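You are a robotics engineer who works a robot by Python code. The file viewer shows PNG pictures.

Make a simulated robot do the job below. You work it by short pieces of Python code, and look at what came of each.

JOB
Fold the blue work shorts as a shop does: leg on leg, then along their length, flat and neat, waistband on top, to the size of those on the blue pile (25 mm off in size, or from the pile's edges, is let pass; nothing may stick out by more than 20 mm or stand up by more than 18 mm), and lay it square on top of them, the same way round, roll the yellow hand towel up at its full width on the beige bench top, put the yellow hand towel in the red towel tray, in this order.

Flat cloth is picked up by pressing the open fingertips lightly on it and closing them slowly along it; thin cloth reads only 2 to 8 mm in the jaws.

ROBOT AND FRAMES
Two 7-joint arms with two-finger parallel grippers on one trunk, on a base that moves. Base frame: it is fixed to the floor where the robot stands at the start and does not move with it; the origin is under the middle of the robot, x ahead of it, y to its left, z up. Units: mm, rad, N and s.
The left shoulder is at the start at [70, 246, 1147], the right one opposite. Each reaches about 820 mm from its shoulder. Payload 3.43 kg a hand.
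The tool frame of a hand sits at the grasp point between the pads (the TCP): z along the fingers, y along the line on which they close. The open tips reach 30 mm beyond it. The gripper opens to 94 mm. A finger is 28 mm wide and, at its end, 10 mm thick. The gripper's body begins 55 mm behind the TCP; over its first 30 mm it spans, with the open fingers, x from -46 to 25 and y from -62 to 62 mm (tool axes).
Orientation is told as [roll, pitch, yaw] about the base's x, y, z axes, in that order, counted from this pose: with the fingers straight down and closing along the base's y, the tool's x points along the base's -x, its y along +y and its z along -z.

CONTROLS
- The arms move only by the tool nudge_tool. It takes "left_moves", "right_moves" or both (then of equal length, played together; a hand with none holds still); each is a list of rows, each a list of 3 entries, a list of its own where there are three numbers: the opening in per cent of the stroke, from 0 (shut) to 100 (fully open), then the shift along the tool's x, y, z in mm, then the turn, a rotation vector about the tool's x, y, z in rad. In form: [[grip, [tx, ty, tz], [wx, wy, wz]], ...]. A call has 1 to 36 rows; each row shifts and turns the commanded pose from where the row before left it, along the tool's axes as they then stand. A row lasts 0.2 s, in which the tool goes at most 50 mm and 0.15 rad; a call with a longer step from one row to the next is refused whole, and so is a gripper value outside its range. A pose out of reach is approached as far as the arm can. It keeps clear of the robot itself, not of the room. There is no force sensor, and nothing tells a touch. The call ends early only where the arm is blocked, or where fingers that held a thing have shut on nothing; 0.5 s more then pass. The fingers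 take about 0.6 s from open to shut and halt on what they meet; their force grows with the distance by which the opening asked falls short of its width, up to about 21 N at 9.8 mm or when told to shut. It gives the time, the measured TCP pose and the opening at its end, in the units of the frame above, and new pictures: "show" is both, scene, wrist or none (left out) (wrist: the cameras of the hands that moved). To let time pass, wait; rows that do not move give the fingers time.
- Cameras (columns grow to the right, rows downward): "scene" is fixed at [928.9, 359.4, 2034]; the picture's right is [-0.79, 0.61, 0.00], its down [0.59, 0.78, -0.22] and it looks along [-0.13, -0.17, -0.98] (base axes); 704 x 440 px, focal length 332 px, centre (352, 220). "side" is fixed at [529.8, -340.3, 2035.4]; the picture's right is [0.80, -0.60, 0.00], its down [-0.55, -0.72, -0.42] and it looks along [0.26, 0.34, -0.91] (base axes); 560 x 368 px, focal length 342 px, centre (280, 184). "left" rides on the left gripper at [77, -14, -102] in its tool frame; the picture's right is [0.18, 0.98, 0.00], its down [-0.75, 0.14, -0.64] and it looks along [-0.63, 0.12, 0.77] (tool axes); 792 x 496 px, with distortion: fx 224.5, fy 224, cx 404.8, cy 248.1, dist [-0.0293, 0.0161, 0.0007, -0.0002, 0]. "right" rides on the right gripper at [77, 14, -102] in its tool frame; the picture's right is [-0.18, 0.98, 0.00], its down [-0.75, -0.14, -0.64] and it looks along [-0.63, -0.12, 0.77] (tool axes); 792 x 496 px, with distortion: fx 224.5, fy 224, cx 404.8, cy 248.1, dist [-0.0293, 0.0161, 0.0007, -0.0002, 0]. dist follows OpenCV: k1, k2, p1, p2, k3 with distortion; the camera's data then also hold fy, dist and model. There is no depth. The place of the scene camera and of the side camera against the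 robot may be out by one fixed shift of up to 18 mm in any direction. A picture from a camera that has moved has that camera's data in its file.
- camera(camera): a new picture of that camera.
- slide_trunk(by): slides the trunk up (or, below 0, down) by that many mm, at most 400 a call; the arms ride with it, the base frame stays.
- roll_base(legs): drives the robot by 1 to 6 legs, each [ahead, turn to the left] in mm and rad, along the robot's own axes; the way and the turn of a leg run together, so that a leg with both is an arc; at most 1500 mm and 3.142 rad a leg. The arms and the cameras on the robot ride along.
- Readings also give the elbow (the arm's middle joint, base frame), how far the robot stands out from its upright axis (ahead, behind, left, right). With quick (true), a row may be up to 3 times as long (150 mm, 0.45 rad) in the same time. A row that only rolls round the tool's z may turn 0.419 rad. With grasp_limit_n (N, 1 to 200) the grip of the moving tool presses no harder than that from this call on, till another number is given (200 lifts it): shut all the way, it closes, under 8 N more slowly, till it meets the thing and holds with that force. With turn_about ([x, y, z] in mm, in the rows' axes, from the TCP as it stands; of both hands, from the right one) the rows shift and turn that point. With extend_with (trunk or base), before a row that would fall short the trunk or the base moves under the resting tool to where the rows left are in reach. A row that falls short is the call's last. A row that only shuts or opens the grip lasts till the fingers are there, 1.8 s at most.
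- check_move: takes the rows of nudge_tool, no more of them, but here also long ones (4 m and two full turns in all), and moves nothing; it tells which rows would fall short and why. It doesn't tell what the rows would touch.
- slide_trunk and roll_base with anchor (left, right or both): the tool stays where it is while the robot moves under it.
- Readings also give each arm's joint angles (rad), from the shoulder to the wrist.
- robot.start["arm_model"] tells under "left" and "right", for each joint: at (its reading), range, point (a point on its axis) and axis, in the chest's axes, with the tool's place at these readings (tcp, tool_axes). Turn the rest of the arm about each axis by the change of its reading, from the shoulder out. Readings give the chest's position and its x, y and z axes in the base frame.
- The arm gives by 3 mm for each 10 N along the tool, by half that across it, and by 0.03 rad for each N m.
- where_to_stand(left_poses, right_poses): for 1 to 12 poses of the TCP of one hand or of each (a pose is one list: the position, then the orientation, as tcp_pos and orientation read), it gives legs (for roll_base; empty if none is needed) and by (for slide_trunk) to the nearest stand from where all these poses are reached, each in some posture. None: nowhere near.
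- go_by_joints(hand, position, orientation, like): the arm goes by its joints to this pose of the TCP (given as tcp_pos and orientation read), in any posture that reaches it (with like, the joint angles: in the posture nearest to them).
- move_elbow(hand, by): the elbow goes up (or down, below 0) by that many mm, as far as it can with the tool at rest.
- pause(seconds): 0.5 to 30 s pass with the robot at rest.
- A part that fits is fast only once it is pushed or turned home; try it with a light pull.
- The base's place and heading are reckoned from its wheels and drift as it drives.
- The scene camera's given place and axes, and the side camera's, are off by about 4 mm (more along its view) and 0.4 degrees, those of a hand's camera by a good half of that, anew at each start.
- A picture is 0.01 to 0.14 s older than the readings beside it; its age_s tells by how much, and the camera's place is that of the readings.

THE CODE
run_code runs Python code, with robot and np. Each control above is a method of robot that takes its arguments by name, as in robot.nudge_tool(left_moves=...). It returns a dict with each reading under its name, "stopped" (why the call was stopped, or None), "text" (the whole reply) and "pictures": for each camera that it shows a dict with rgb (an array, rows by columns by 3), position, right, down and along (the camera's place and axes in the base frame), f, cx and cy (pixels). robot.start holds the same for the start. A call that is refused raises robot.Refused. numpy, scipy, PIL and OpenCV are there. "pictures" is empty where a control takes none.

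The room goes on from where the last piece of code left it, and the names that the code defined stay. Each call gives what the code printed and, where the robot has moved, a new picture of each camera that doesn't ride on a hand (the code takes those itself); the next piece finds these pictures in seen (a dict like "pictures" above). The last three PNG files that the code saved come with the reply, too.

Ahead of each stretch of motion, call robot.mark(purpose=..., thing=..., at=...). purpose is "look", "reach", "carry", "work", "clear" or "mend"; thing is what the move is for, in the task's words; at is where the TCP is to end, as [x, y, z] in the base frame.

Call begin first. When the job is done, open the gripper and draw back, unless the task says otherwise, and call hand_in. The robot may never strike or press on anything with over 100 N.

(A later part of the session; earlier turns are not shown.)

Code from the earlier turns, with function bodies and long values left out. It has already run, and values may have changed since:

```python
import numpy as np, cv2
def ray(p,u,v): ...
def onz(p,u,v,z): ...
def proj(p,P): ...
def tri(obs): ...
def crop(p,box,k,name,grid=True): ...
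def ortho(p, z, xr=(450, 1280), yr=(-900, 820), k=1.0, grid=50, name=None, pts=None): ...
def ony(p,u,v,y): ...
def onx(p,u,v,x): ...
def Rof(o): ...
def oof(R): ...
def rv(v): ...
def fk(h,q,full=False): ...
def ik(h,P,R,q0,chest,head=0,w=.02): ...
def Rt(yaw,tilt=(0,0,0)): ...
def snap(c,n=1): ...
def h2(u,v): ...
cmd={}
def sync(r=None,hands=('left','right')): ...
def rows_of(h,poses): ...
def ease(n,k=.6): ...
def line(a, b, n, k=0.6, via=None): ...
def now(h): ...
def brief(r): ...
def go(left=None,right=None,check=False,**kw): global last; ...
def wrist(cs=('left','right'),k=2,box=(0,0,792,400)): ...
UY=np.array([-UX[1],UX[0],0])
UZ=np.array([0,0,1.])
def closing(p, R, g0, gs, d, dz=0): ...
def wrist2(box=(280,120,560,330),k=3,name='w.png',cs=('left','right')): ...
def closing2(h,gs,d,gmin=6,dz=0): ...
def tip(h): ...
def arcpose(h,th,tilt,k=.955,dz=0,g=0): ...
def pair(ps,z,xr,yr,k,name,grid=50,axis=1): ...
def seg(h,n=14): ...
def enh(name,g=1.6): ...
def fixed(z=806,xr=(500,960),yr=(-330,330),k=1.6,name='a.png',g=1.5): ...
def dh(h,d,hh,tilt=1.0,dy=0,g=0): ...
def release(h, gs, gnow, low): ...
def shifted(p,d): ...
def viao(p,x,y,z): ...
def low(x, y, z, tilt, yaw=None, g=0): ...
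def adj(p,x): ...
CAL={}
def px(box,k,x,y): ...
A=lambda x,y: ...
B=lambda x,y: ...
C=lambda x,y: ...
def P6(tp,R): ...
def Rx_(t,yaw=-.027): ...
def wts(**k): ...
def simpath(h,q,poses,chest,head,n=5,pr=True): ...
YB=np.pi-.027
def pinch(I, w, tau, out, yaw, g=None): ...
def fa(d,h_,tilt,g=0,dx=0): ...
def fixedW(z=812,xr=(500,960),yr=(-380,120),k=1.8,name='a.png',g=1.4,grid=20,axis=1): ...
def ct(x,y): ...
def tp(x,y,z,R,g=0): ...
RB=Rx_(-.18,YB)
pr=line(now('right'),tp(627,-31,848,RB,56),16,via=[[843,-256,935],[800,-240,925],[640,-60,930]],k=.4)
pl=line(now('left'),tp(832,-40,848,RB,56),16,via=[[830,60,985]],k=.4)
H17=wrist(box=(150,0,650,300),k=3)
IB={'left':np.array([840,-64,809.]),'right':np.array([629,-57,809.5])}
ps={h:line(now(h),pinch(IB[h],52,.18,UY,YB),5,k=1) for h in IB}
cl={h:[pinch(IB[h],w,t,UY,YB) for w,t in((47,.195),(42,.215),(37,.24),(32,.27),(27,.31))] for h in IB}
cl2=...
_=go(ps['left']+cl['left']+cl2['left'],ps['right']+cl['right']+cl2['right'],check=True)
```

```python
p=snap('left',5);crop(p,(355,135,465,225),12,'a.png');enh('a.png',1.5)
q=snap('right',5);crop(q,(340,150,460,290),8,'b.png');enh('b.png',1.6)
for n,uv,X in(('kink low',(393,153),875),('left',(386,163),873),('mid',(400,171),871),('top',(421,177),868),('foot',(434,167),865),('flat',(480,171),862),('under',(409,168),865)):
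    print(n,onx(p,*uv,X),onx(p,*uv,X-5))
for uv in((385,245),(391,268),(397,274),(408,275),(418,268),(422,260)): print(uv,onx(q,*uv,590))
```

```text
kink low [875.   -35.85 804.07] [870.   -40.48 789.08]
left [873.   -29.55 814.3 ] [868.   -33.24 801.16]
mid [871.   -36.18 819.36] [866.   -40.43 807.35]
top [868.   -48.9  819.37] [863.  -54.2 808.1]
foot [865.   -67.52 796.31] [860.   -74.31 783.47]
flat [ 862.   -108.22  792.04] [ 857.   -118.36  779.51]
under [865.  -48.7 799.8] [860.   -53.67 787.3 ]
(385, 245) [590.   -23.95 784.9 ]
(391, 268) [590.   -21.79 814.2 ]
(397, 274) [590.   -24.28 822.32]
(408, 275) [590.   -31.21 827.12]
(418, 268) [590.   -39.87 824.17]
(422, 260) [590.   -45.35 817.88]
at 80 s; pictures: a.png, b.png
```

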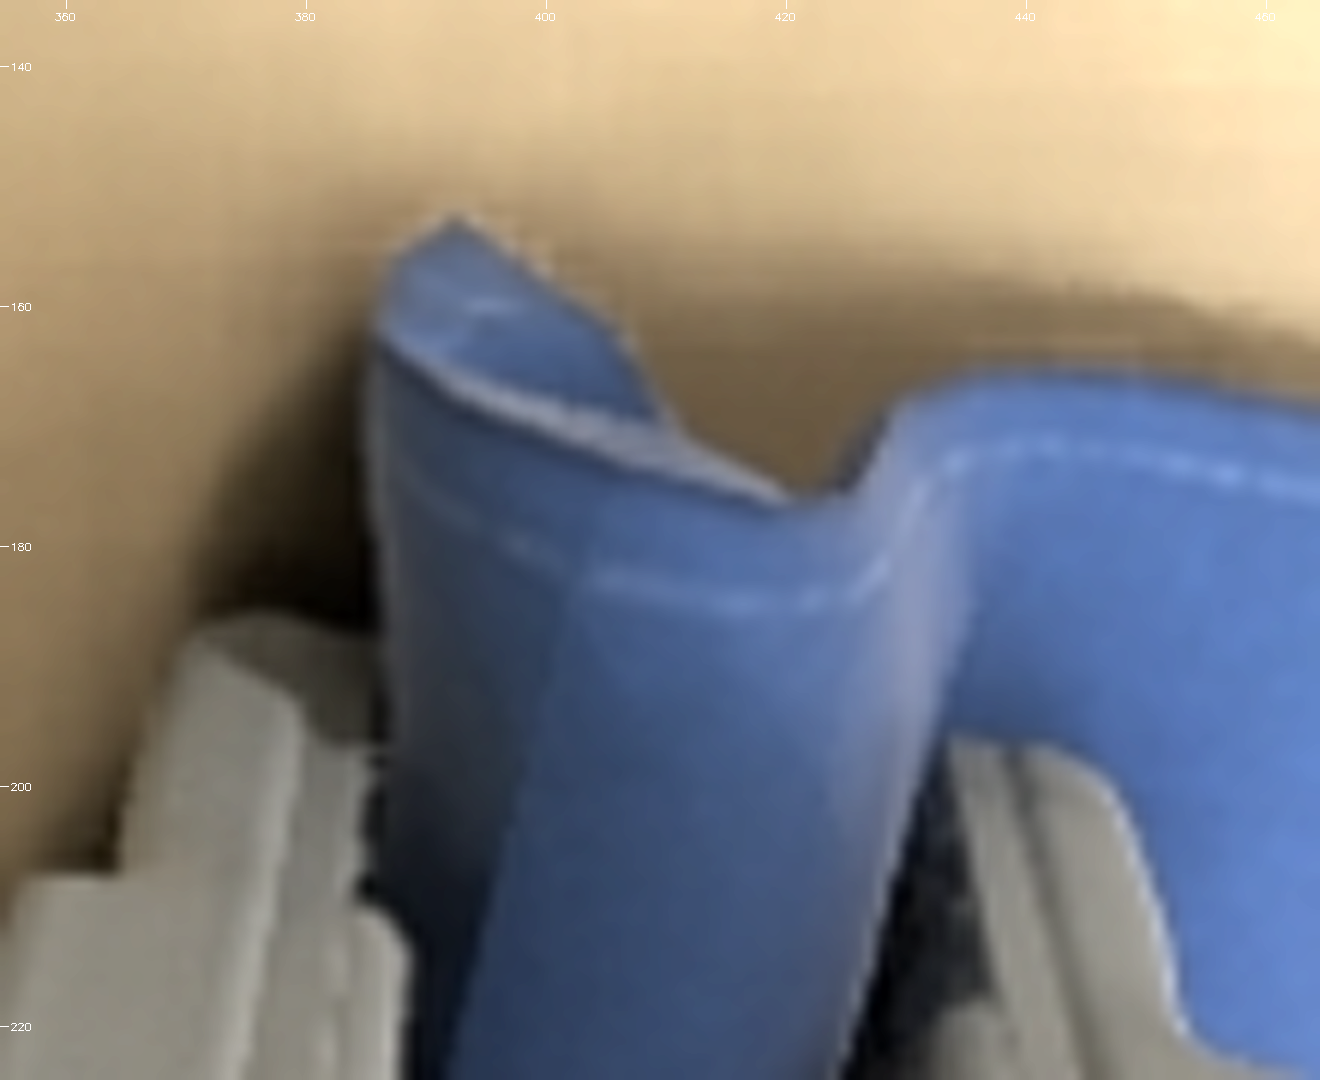

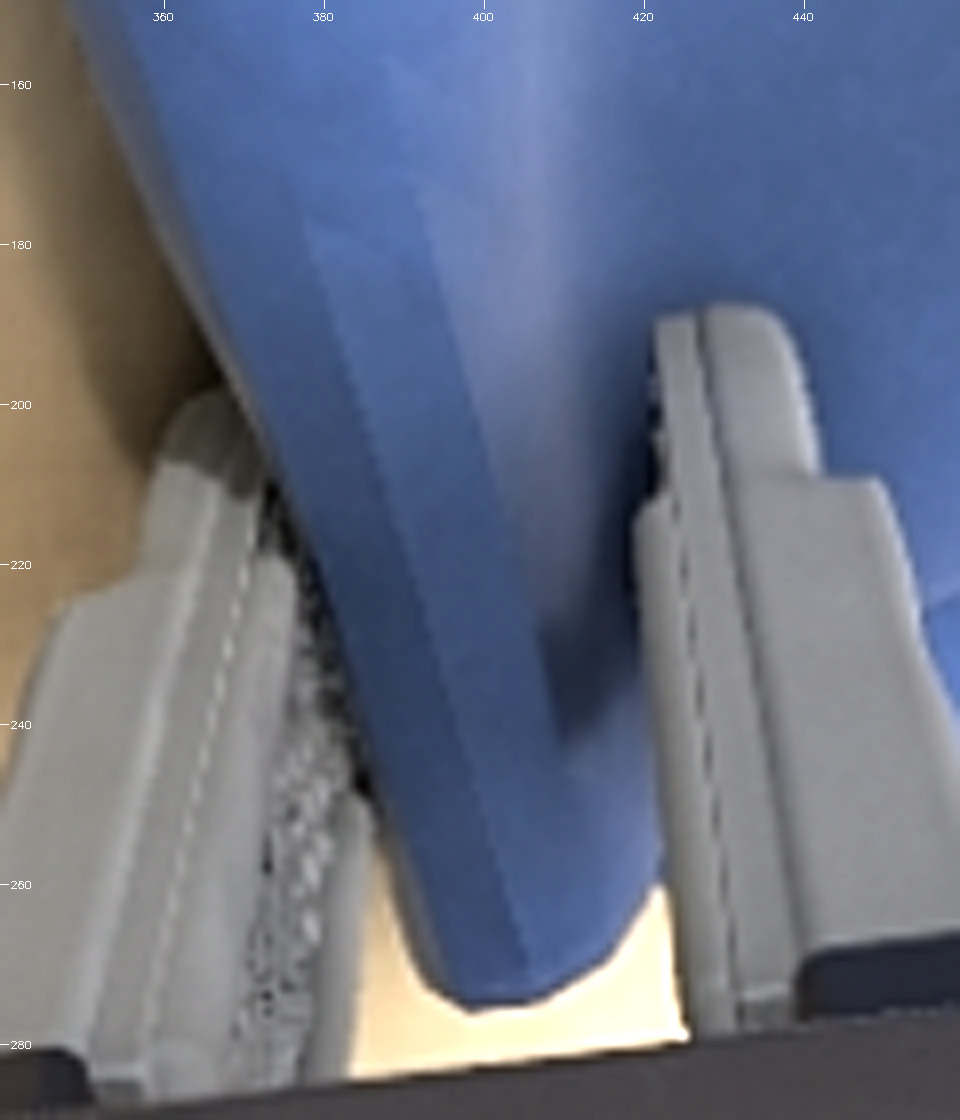

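```python
robot.mark(purpose="work",thing="blue work shorts",at=[629,-37,834])
r=go(cl2['left'],cl2['right'])
H18=wrist2(box=(320,110,480,290),k=5);enh('w.png',1.5)
```

```text
t 81.6 stopped None base [370.1, 15.6, 0.249]
  left [838.2, -44.6, 834.9] [0.445, -0.002, 3.117] w 13.0 q [1.365, -0.194, 1.023, 1.023, -0.88, -0.812, -2.215] meas-cmd [-2.33 -0.16  1.95]
  right [627.6, -37.7, 834.7] [0.442, 0.01, 3.119] w 13.4 q [0.784, 0.545, 1.456, 2.086, -0.084, 2.443, 0.976] meas-cmd [-1.93 -0.26  1.25]
at 82 s; pictures: scene, side, w.png
```

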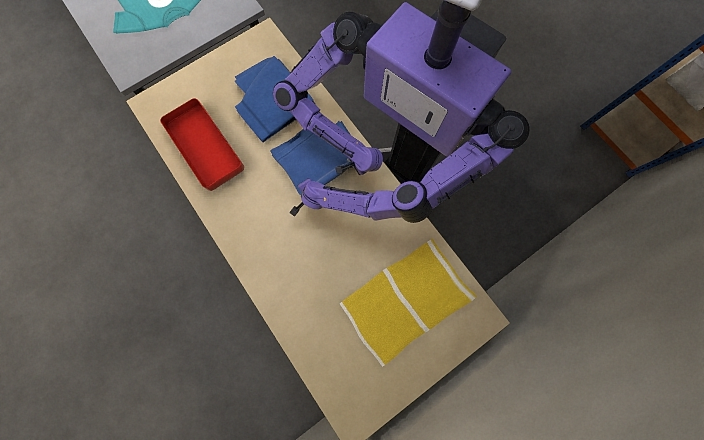

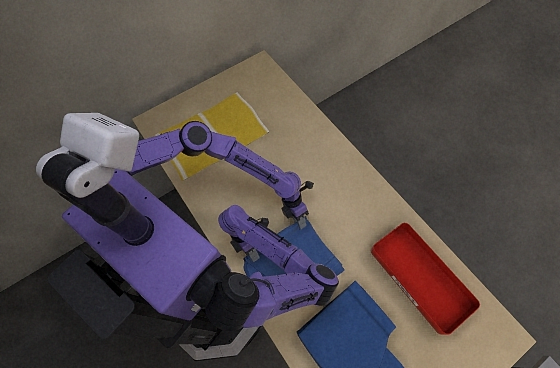

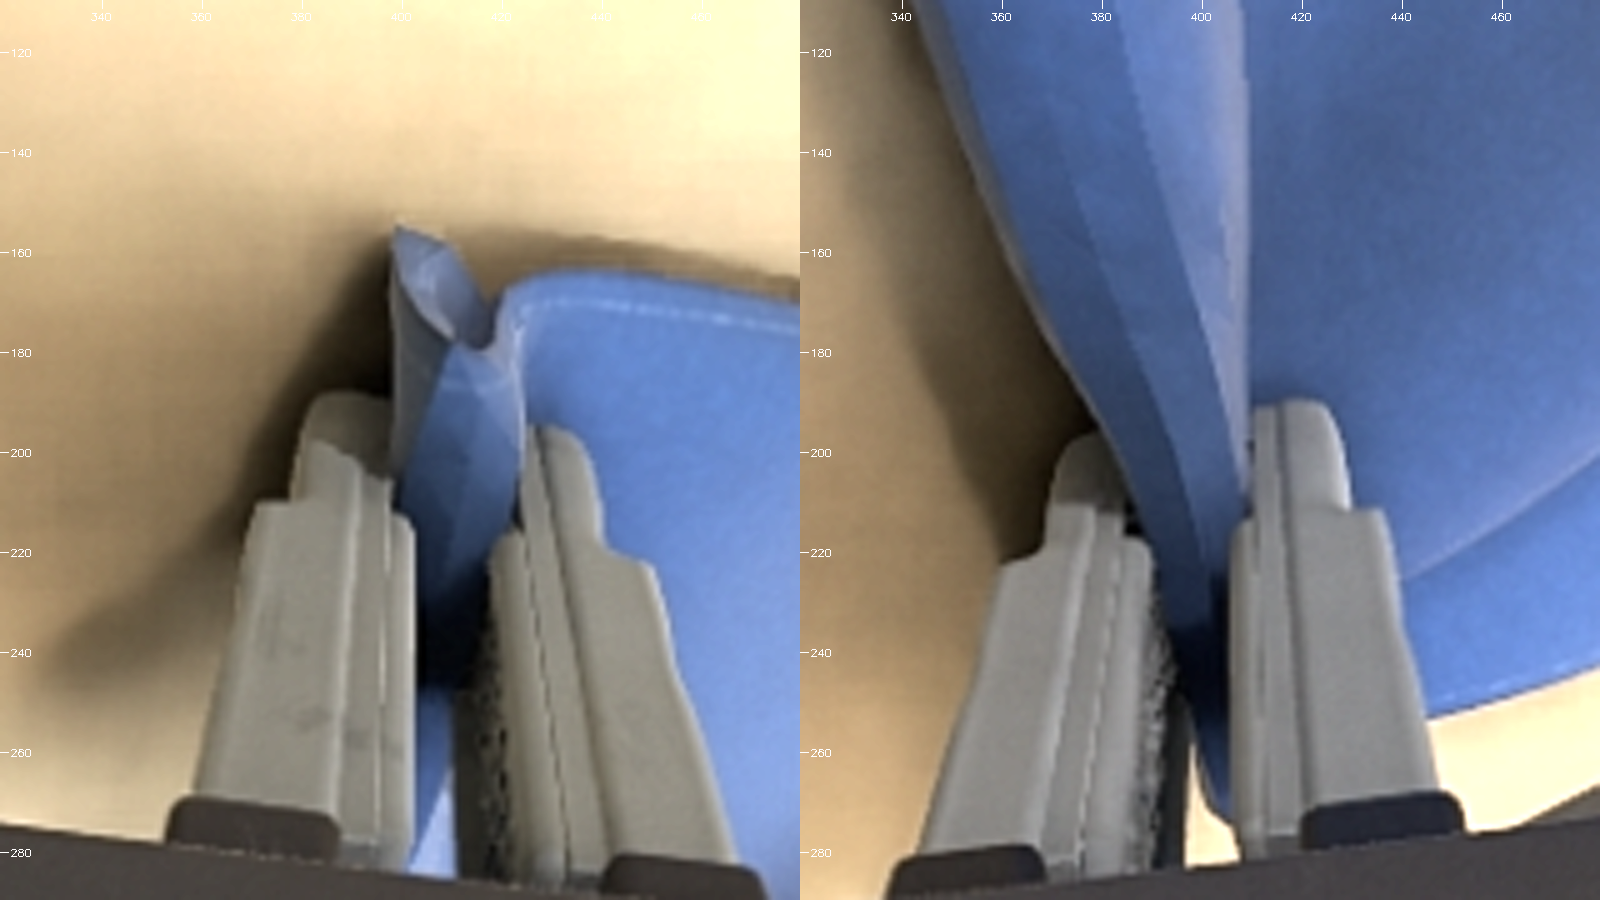

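```python
tL,tR=tip('left'),tip('right');print(tL,tR)
SEP=np.linalg.norm((tL-tR)[:2]);mid0=(tL+tR)/2;ang0=np.arctan2(*(tL-tR)[1::-1]);print(SEP,mid0,ang0)
def both(mid,rot,tilt,sep=None,g=0):
    # rot: turn about z from the pick-up; tilt: fingers toward the hanging waist side
    Rz=rv([0,0,rot]);R=Rz@Rx_(-tilt,YB);e=rv([0,0,ang0+rot])@np.array([1.,0,0])*(sep or SEP)/2
    m=np.array(mid,float)
    return (m+e-30*R[:,2],R,g),(m-e-30*R[:,2],R,g)
ROTC=np.pi/2+.25+.027
seq=[((735,-58,816),0,.44),((737,-62,838),0,.42),((741,-70,874),0,.38),((748,-78,916),0,.33),((757,-84,958),0,.28),((767,-86,1000),.02,.24),((777,-82,1038),.08,.21),((786,-74,1066),.18,.2)]
for t in np.linspace(0,1,14)[1:]:
    s_=t*.85+.15*np.sin(t*np.pi/2)
    seq.append(((786+34*s_,-74+125*s_,1066+22*min(1,3*t)),.18+(ROTC-.18)*s_,.2+.08*s_))
pl,pr=map(list,zip(*[both(*q) for q in seq]))
_=go(pl,pr,check=True)
```

```text
[840.18 -57.22 805.81] [629.18 -50.22 806.31]
211.11608181282637 [734.68 -53.72 806.06] -0.033163192502564796
left_moves 21 max step 44.1 0.139
right_moves 21 max step 44.1 0.139
right hand would fall short: row 5, 6, 7, 8, 9, 10, 12 (row 5: joint 4 at its end (1 is at the shoulder); short by 7.0 mm and 0.017 rad; another posture of the arm reaches the last pose; with extend_with the robot looks for a place from which the rows are in reach)
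at 82 s; pictures: scene, side
```

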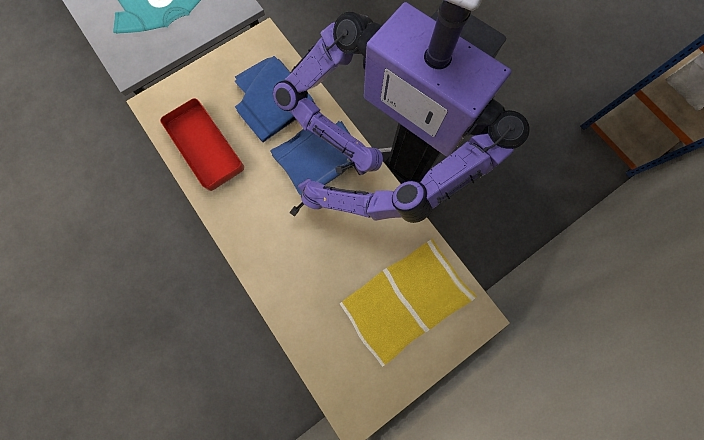

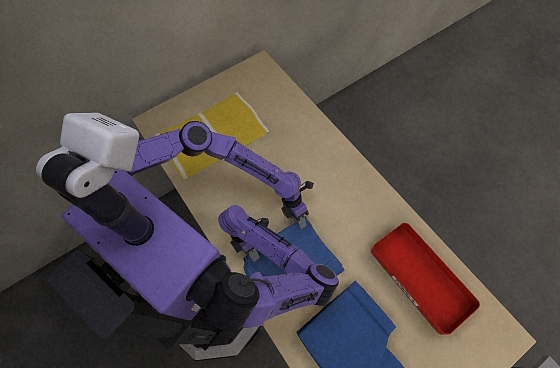

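```python
seq=[((735,-54,816),0,.44),((737,-52,838),0,.43),((742,-45,874),0,.41),((750,-34,916),0,.38),((760,-22,958),0,.35),((772,-9,1000),.02,.31),((784,4,1038),.08,.27),((794,15,1066),.18,.24)]
for t in np.linspace(0,1,14)[1:]:
    s_=t*.85+.15*np.sin(t*np.pi/2)
    seq.append(((794+46*s_,15+45*s_,1066+22*min(1,3*t)),.18+(ROTC-.18)*s_,.24+.04*s_))
pl,pr=map(list,zip(*[both(*q) for q in seq]))
_=go(pl,pr,check=True)
if 'every row' in _['text']:
    robot.mark(purpose="carry",thing="blue work shorts",at=[610,-580,865])
    r=go(pl,pr)
    H19=wrist(box=(100,0,700,330),k=2.2)
    F={c:adj(snap(c,4),CAL[c]) for c in('scene','side')};crop(F['scene'],(250,130,420,290),6,'a.png');enh('a.png',1.4)
```

```text
left_moves 21 max step 46.2 0.139
right_moves 21 max step 45.1 0.139
every row is in reach
t 86.5 stopped None base [370.1, 15.6, 0.249]
  left [805.0, 159.8, 1117.1] [0.279, -0.003, -1.319] w 10.8 q [2.691, 0.002, 0.665, 1.951, -0.48, -0.815, -0.265] meas-cmd [-1.48 -0.58  0.27]
  right [855.6, -45.2, 1117.5] [0.284, 0.003, -1.32] w 8.9 q [1.745, 1.025, 1.557, 2.192, 0.887, 1.831, -0.977] meas-cmd [-1.85 -0.71  0.67]
at 90 s; pictures: scene, side, left.png, right.png, a.png
```

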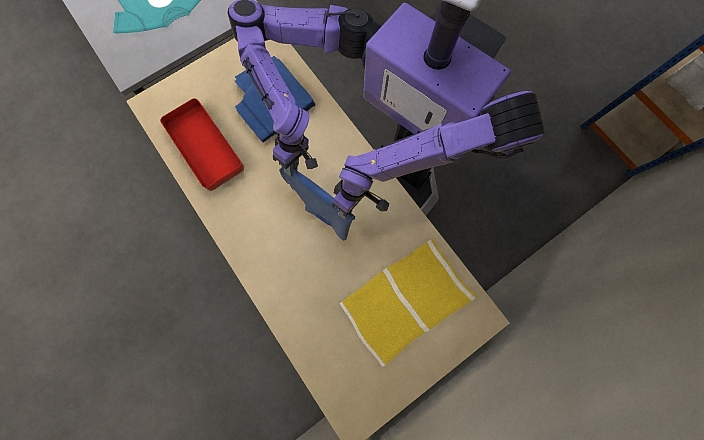

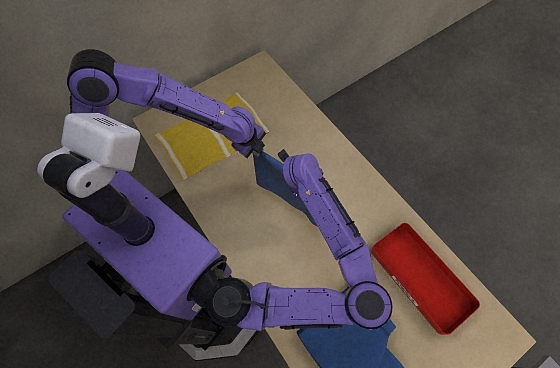

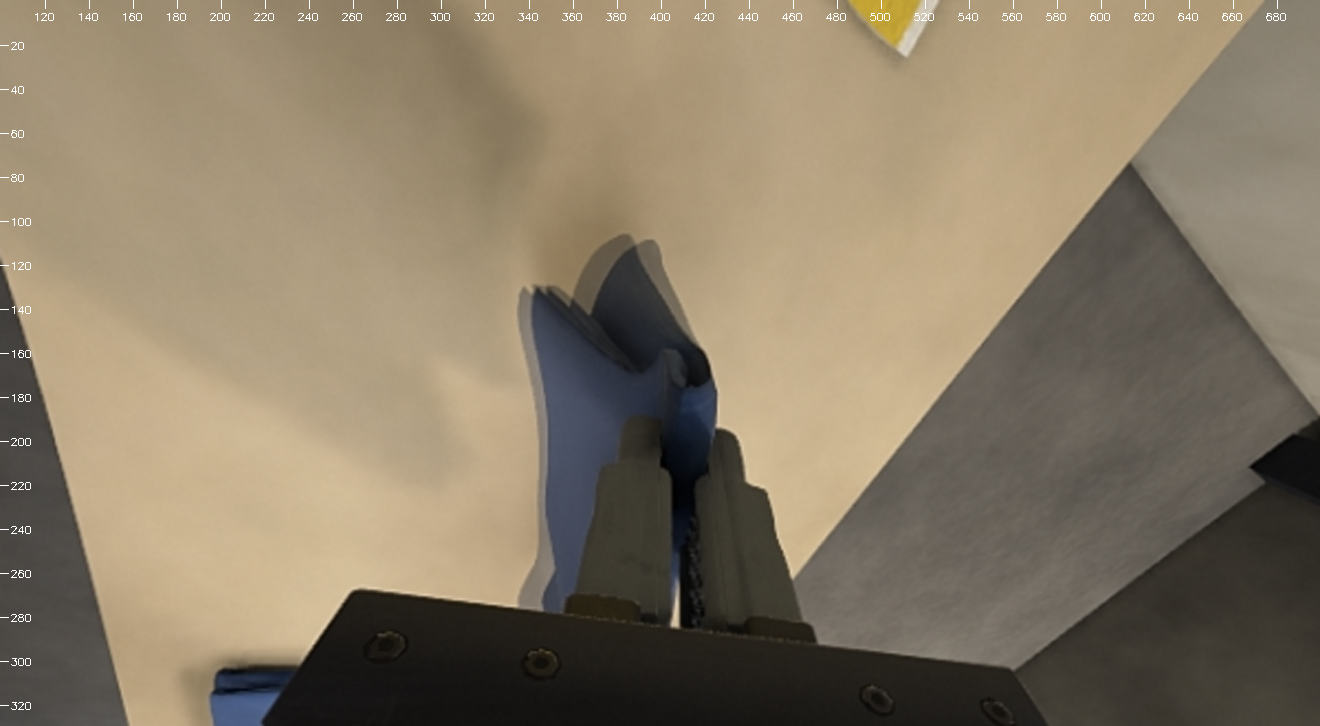

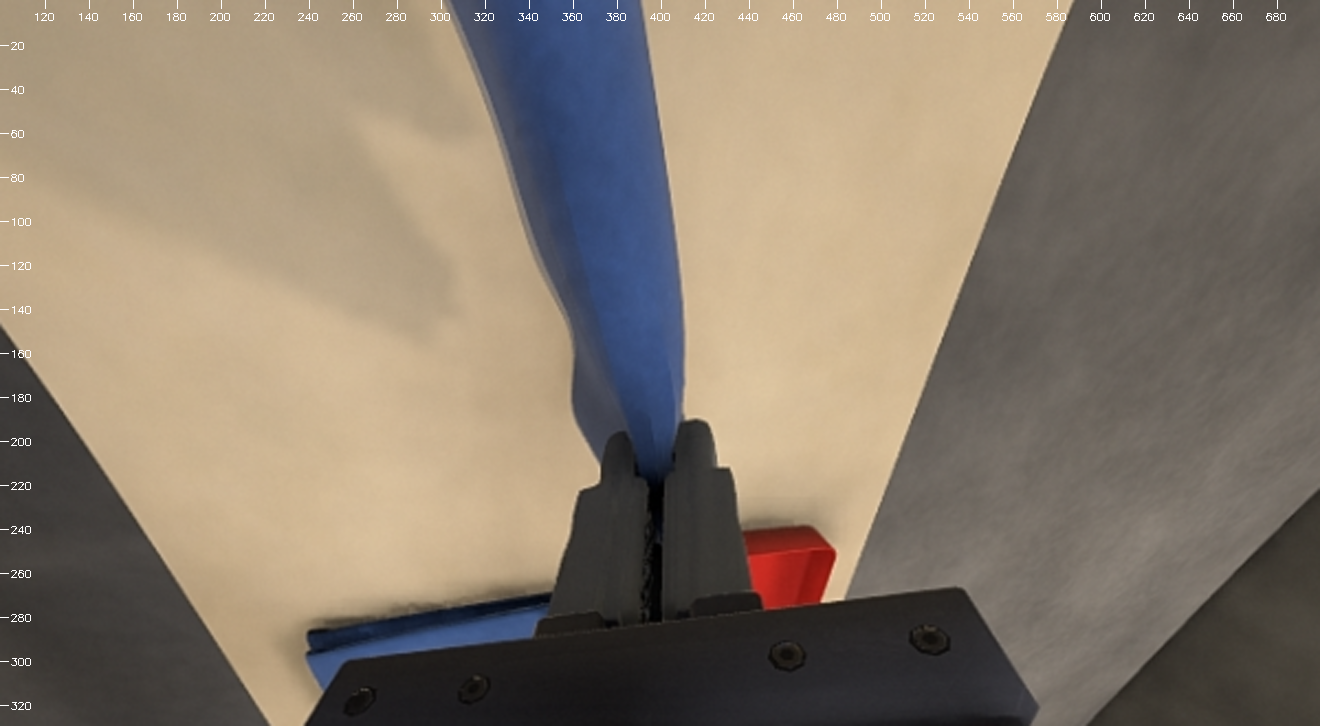

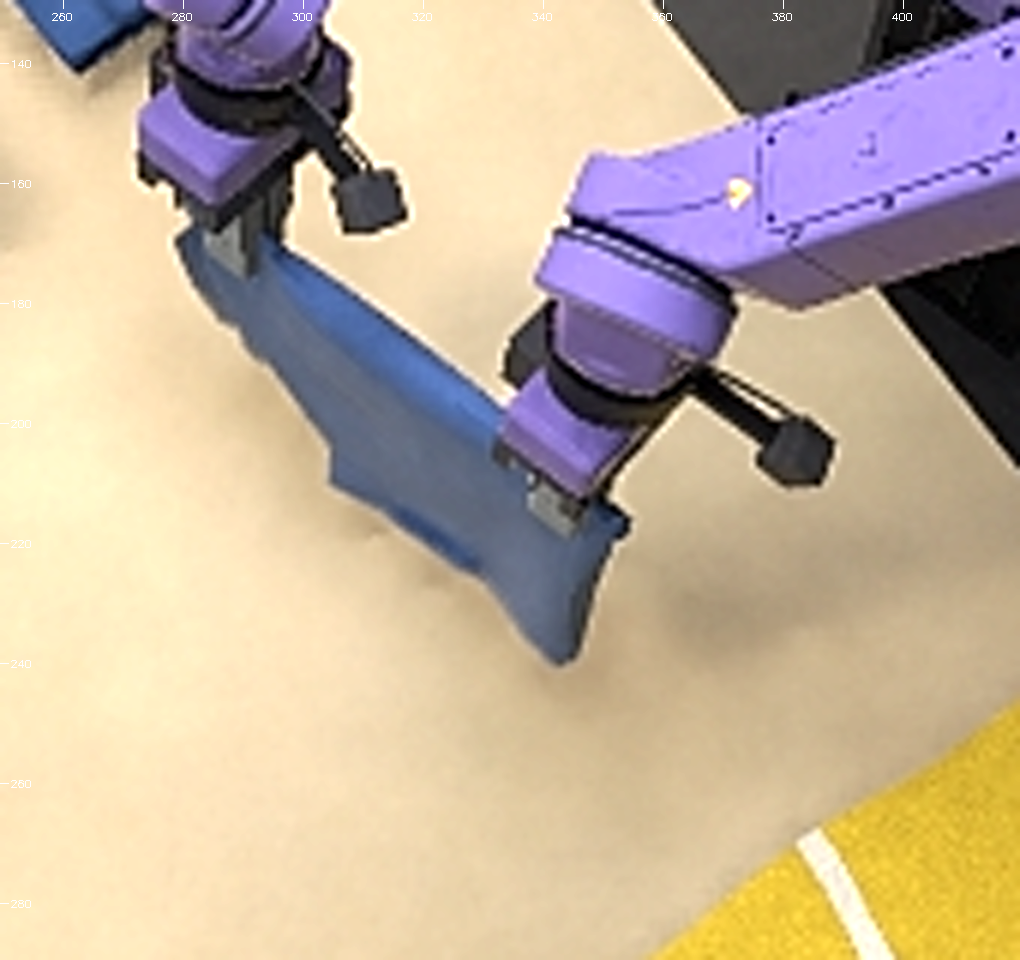

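```python
robot.mark(purpose="carry",thing="blue work shorts",at=[610,-580,865])
r=robot.roll_base(legs=[[0,.91],[-385,0],[0,-1.25]]);last=r;sync();brief(r);print(r['chest position'],r['chest axes'])
H20={c:snap(c,1) for c in('left','right')}
for c in H20: crop(H20[c],(0,0,792,400),2,c+'.png')
```

```text
t 98.0 stopped None base [215.9, -326.7, -0.073]
  left [673.4, -330.5, 1117.7] [0.279, -0.003, -1.641] w 10.3 q [2.693, 0.003, 0.665, 1.953, -0.478, -0.815, -0.267] meas-cmd [0. 0. 0.]
  right [656.4, -541.1, 1117.2] [0.284, 0.004, -1.639] w 8.2 q [1.747, 1.025, 1.555, 2.192, 0.887, 1.829, -0.976] meas-cmd [0. 0. 0.]
[217.2, -327.9, 1246.4] [[0.9975, -0.0704, -0.0002], [0.0704, 0.9975, 0.0003], [0.0002, -0.0003, 1.0]]
at 99 s; pictures: scene, side, left.png, right.png
```

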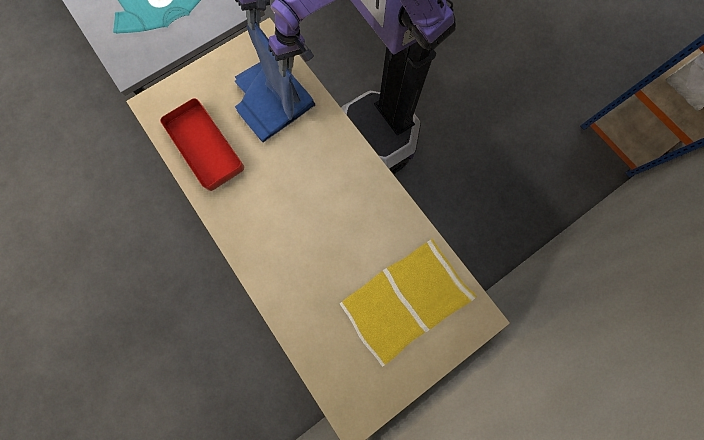

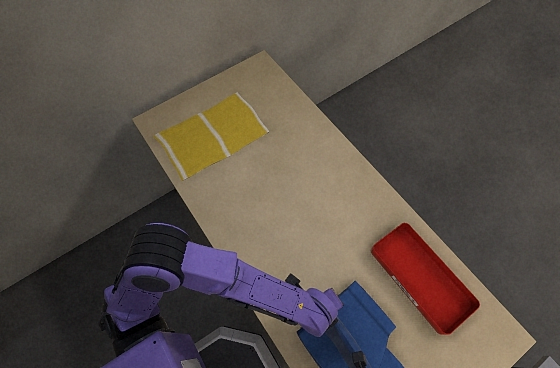

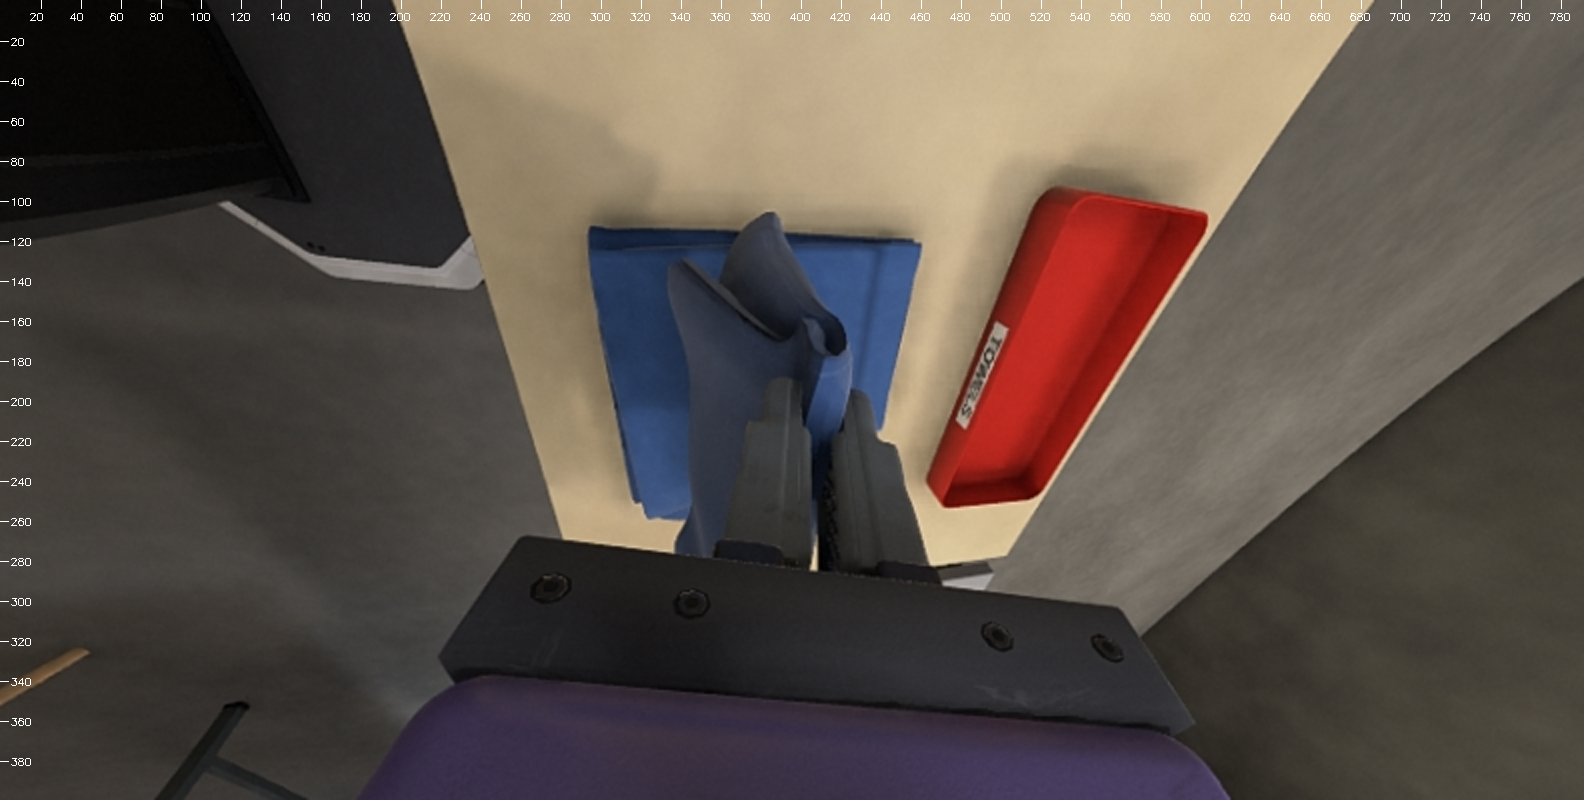

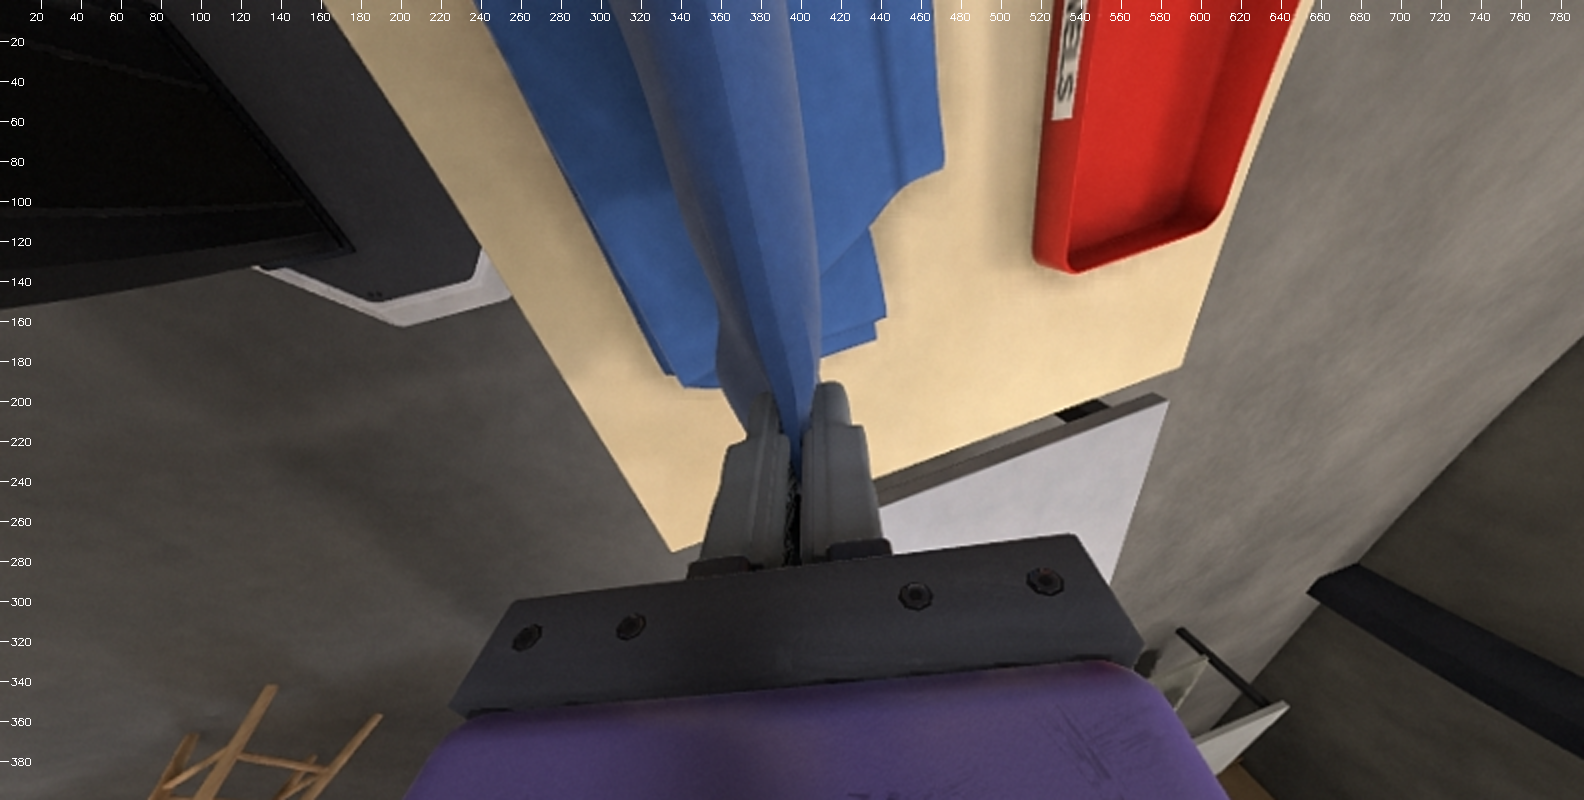

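```python
pair([H20['left'],H20['right']],825,(500,1000),(-720,-260),1.9,'a.png',grid=20);enh('a.png',1.2)
Lq,Rq_=H20['left'],H20['right']
print('waist outer',tri([(Lq,*h2(880,428)),(Rq_,*h2(944,166))]),'fold outer',tri([(Lq,*h2(634,502)),(Rq_,*h2(666,374))]),tri([(Lq,*h2(648,517)),(Rq_,*h2(683,385))]))
print('tray rim near-right',tri([(Lq,*h2(946,505)),(Rq_,*h2(1072,272))]),'far-right',tri([(Lq,*h2(1038,497)),(Rq_,*h2(1216,225))]))
print('table corner',tri([(Lq,*h2(1007,556)),(Rq_,*h2(1181,366))]))
for n,uv in(('waist corner',(772,213)),('hem corner',(676,261))):
    print(n,[onz(Lq,*h2(*uv),z) for z in(860,880,920)])
```

```text
waist outer (array([ 869.79, -522.92,  810.57]), [0.2, 0.2]) fold outer (array([ 588.4 , -606.24,  807.26]), [1.1, 1.1]) (array([ 601.21, -614.08,  826.  ]), [0.1, 0.1])
tray rim near-right (array([ 985.09, -638.26,  835.37]), [1.3, 1.3]) far-right (array([1149.35, -646.58,  832.31]), [1.2, 1.2])
table corner (array([1216.28, -841.12,  790.44]), [1.7, 1.7])
waist corner [array([ 715.75, -305.88,  860.  ]), array([ 711.28, -302.66,  880.  ]), array([ 702.34, -296.21,  920.  ])]
hem corner [array([ 649.59, -339.61,  860.  ]), array([ 648.89, -334.47,  880.  ]), array([ 647.48, -324.19,  920.  ])]
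at 99 s; pictures: a.png
```

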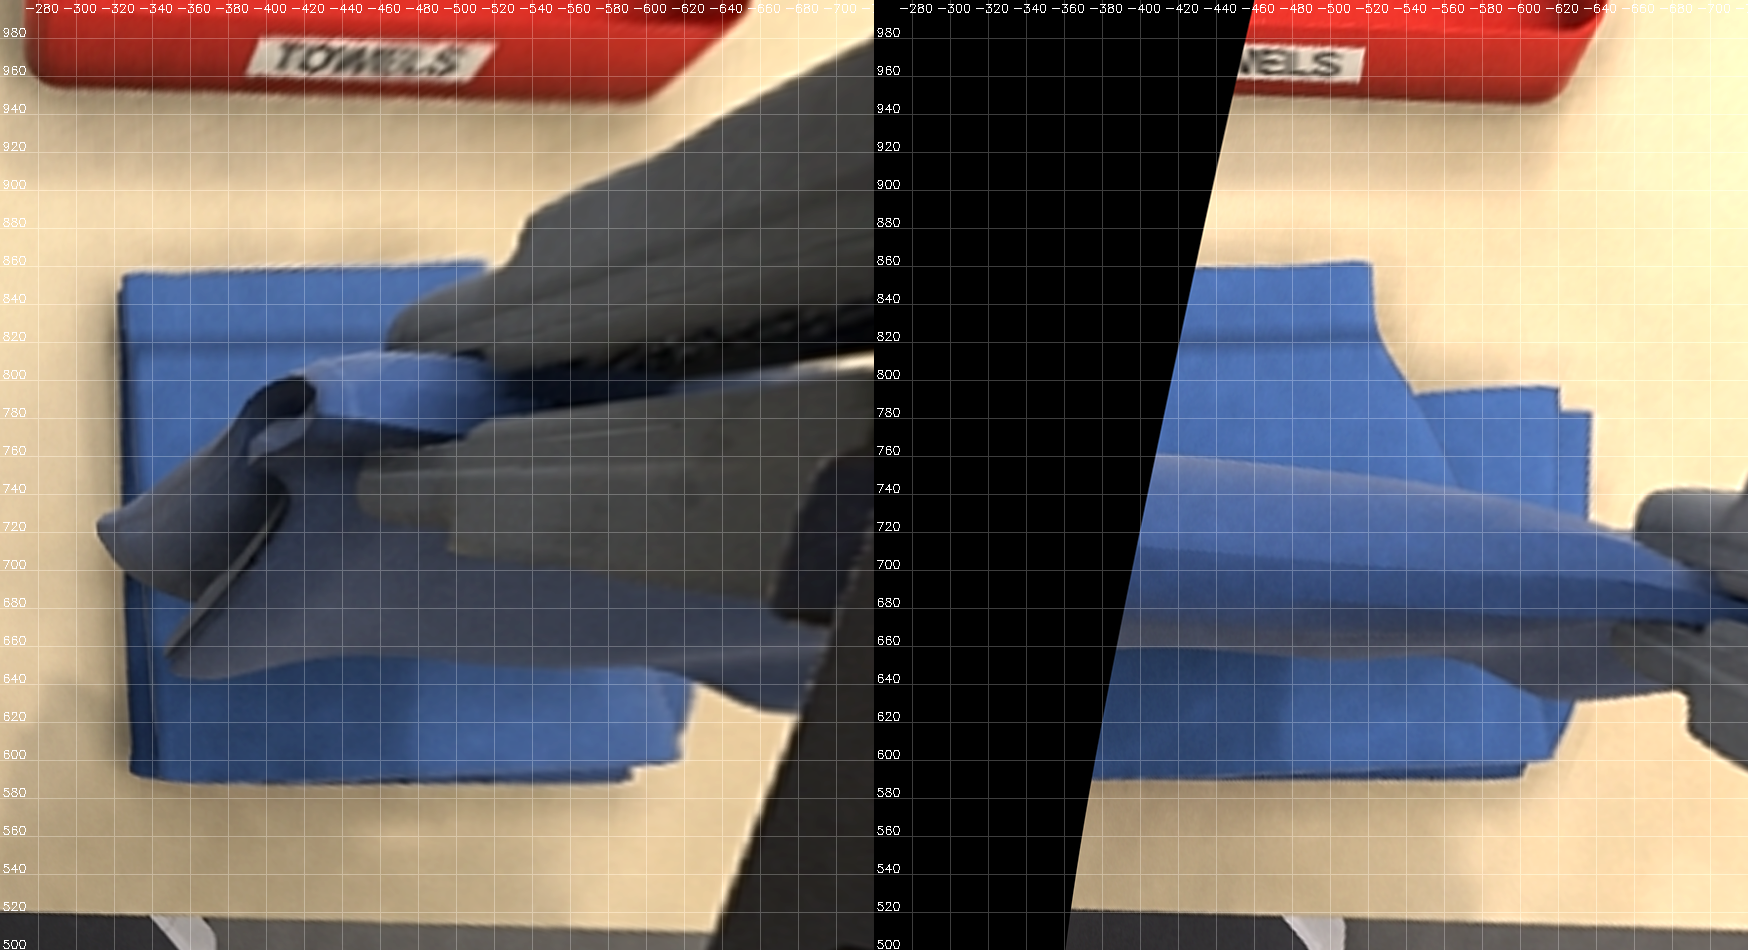

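```python
YP=.025
PX=np.array([np.cos(YP),np.sin(YP),0]);PY=np.array([-PX[1],PX[0],0])
END=np.array([633,-466.5,824.])
def lay(x,h_,tilt,g=0,dy=0):
    R=Rt(-np.pi/2+YP,-tilt*PY);m=END+(x-633)*PX+h_*UZ+dy*PY
    return (m+PY*SEP/2-30*R[:,2],R,g),(m-PY*SEP/2-30*R[:,2],R,g)
a=lay(858,222,.45)
pl=line(now('left'),a[0],12,k=.9,via=[[800,-350,1120]]);pr=line(now('right'),a[1],12,k=.9,via=[[795,-561,1120]])
W=[(858,212,.46),(856,197,.48),(847,181,.5),(830,170,.53),(806,162,.57),(780,153,.61),(756,139,.65),(738,124,.69),(729,116,.7)]
l2,r2=map(list,zip(*[lay(*w) for w in W]))
W=[(716,105,.73),(695,85,.78),(674,63,.83),(656,44,.87),(643,30,.9),(635,22,.9),(633,20,.9)]
l3,r3=map(list,zip(*[lay(*w) for w in W]))
_=go(pl+l2+l3,pr+r2+r3,check=True)
if 'every row' in _['text']:
    robot.mark(purpose="carry",thing="blue work shorts",at=[float(x) for x in r3[-1][0]])
    r=go(pl+l2,pr+r2)
    H21={c:snap(c,1) for c in('left','right')}
    crop(H21['left'],(200,0,600,300),4,'left.png');enh('left.png',1.4);crop(H21['right'],(200,0,600,300),4,'right.png');enh('right.png',1.4)
    F={c:adj(snap(c,2),CAL[c]) for c in('scene','side')};crop(F['scene'],(200,20,350,170),6,'a.png');enh('a.png',1.4)
```

```text
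left_moves 28 max step 31.9 0.05
right_moves 28 max step 31.9 0.05
every row is in reach
t 105.2 stopped None base [215.9, -326.7, -0.073]
  left [707.2, -359.6, 963.5] [0.698, 0.002, -1.55] w 10.3 q [2.025, -0.021, 0.778, 1.885, -1.778, -1.175, 0.99] meas-cmd [ 0.19 -0.54  0.55]
  right [711.9, -569.8, 963.4] [0.698, -0.003, -1.543] w 8.2 q [1.288, 1.11, 1.438, 2.162, 0.225, 1.204, -0.623] meas-cmd [-0.39  0.31  0.45]
at 105 s; pictures: scene, side, left.png, right.png, a.png
```

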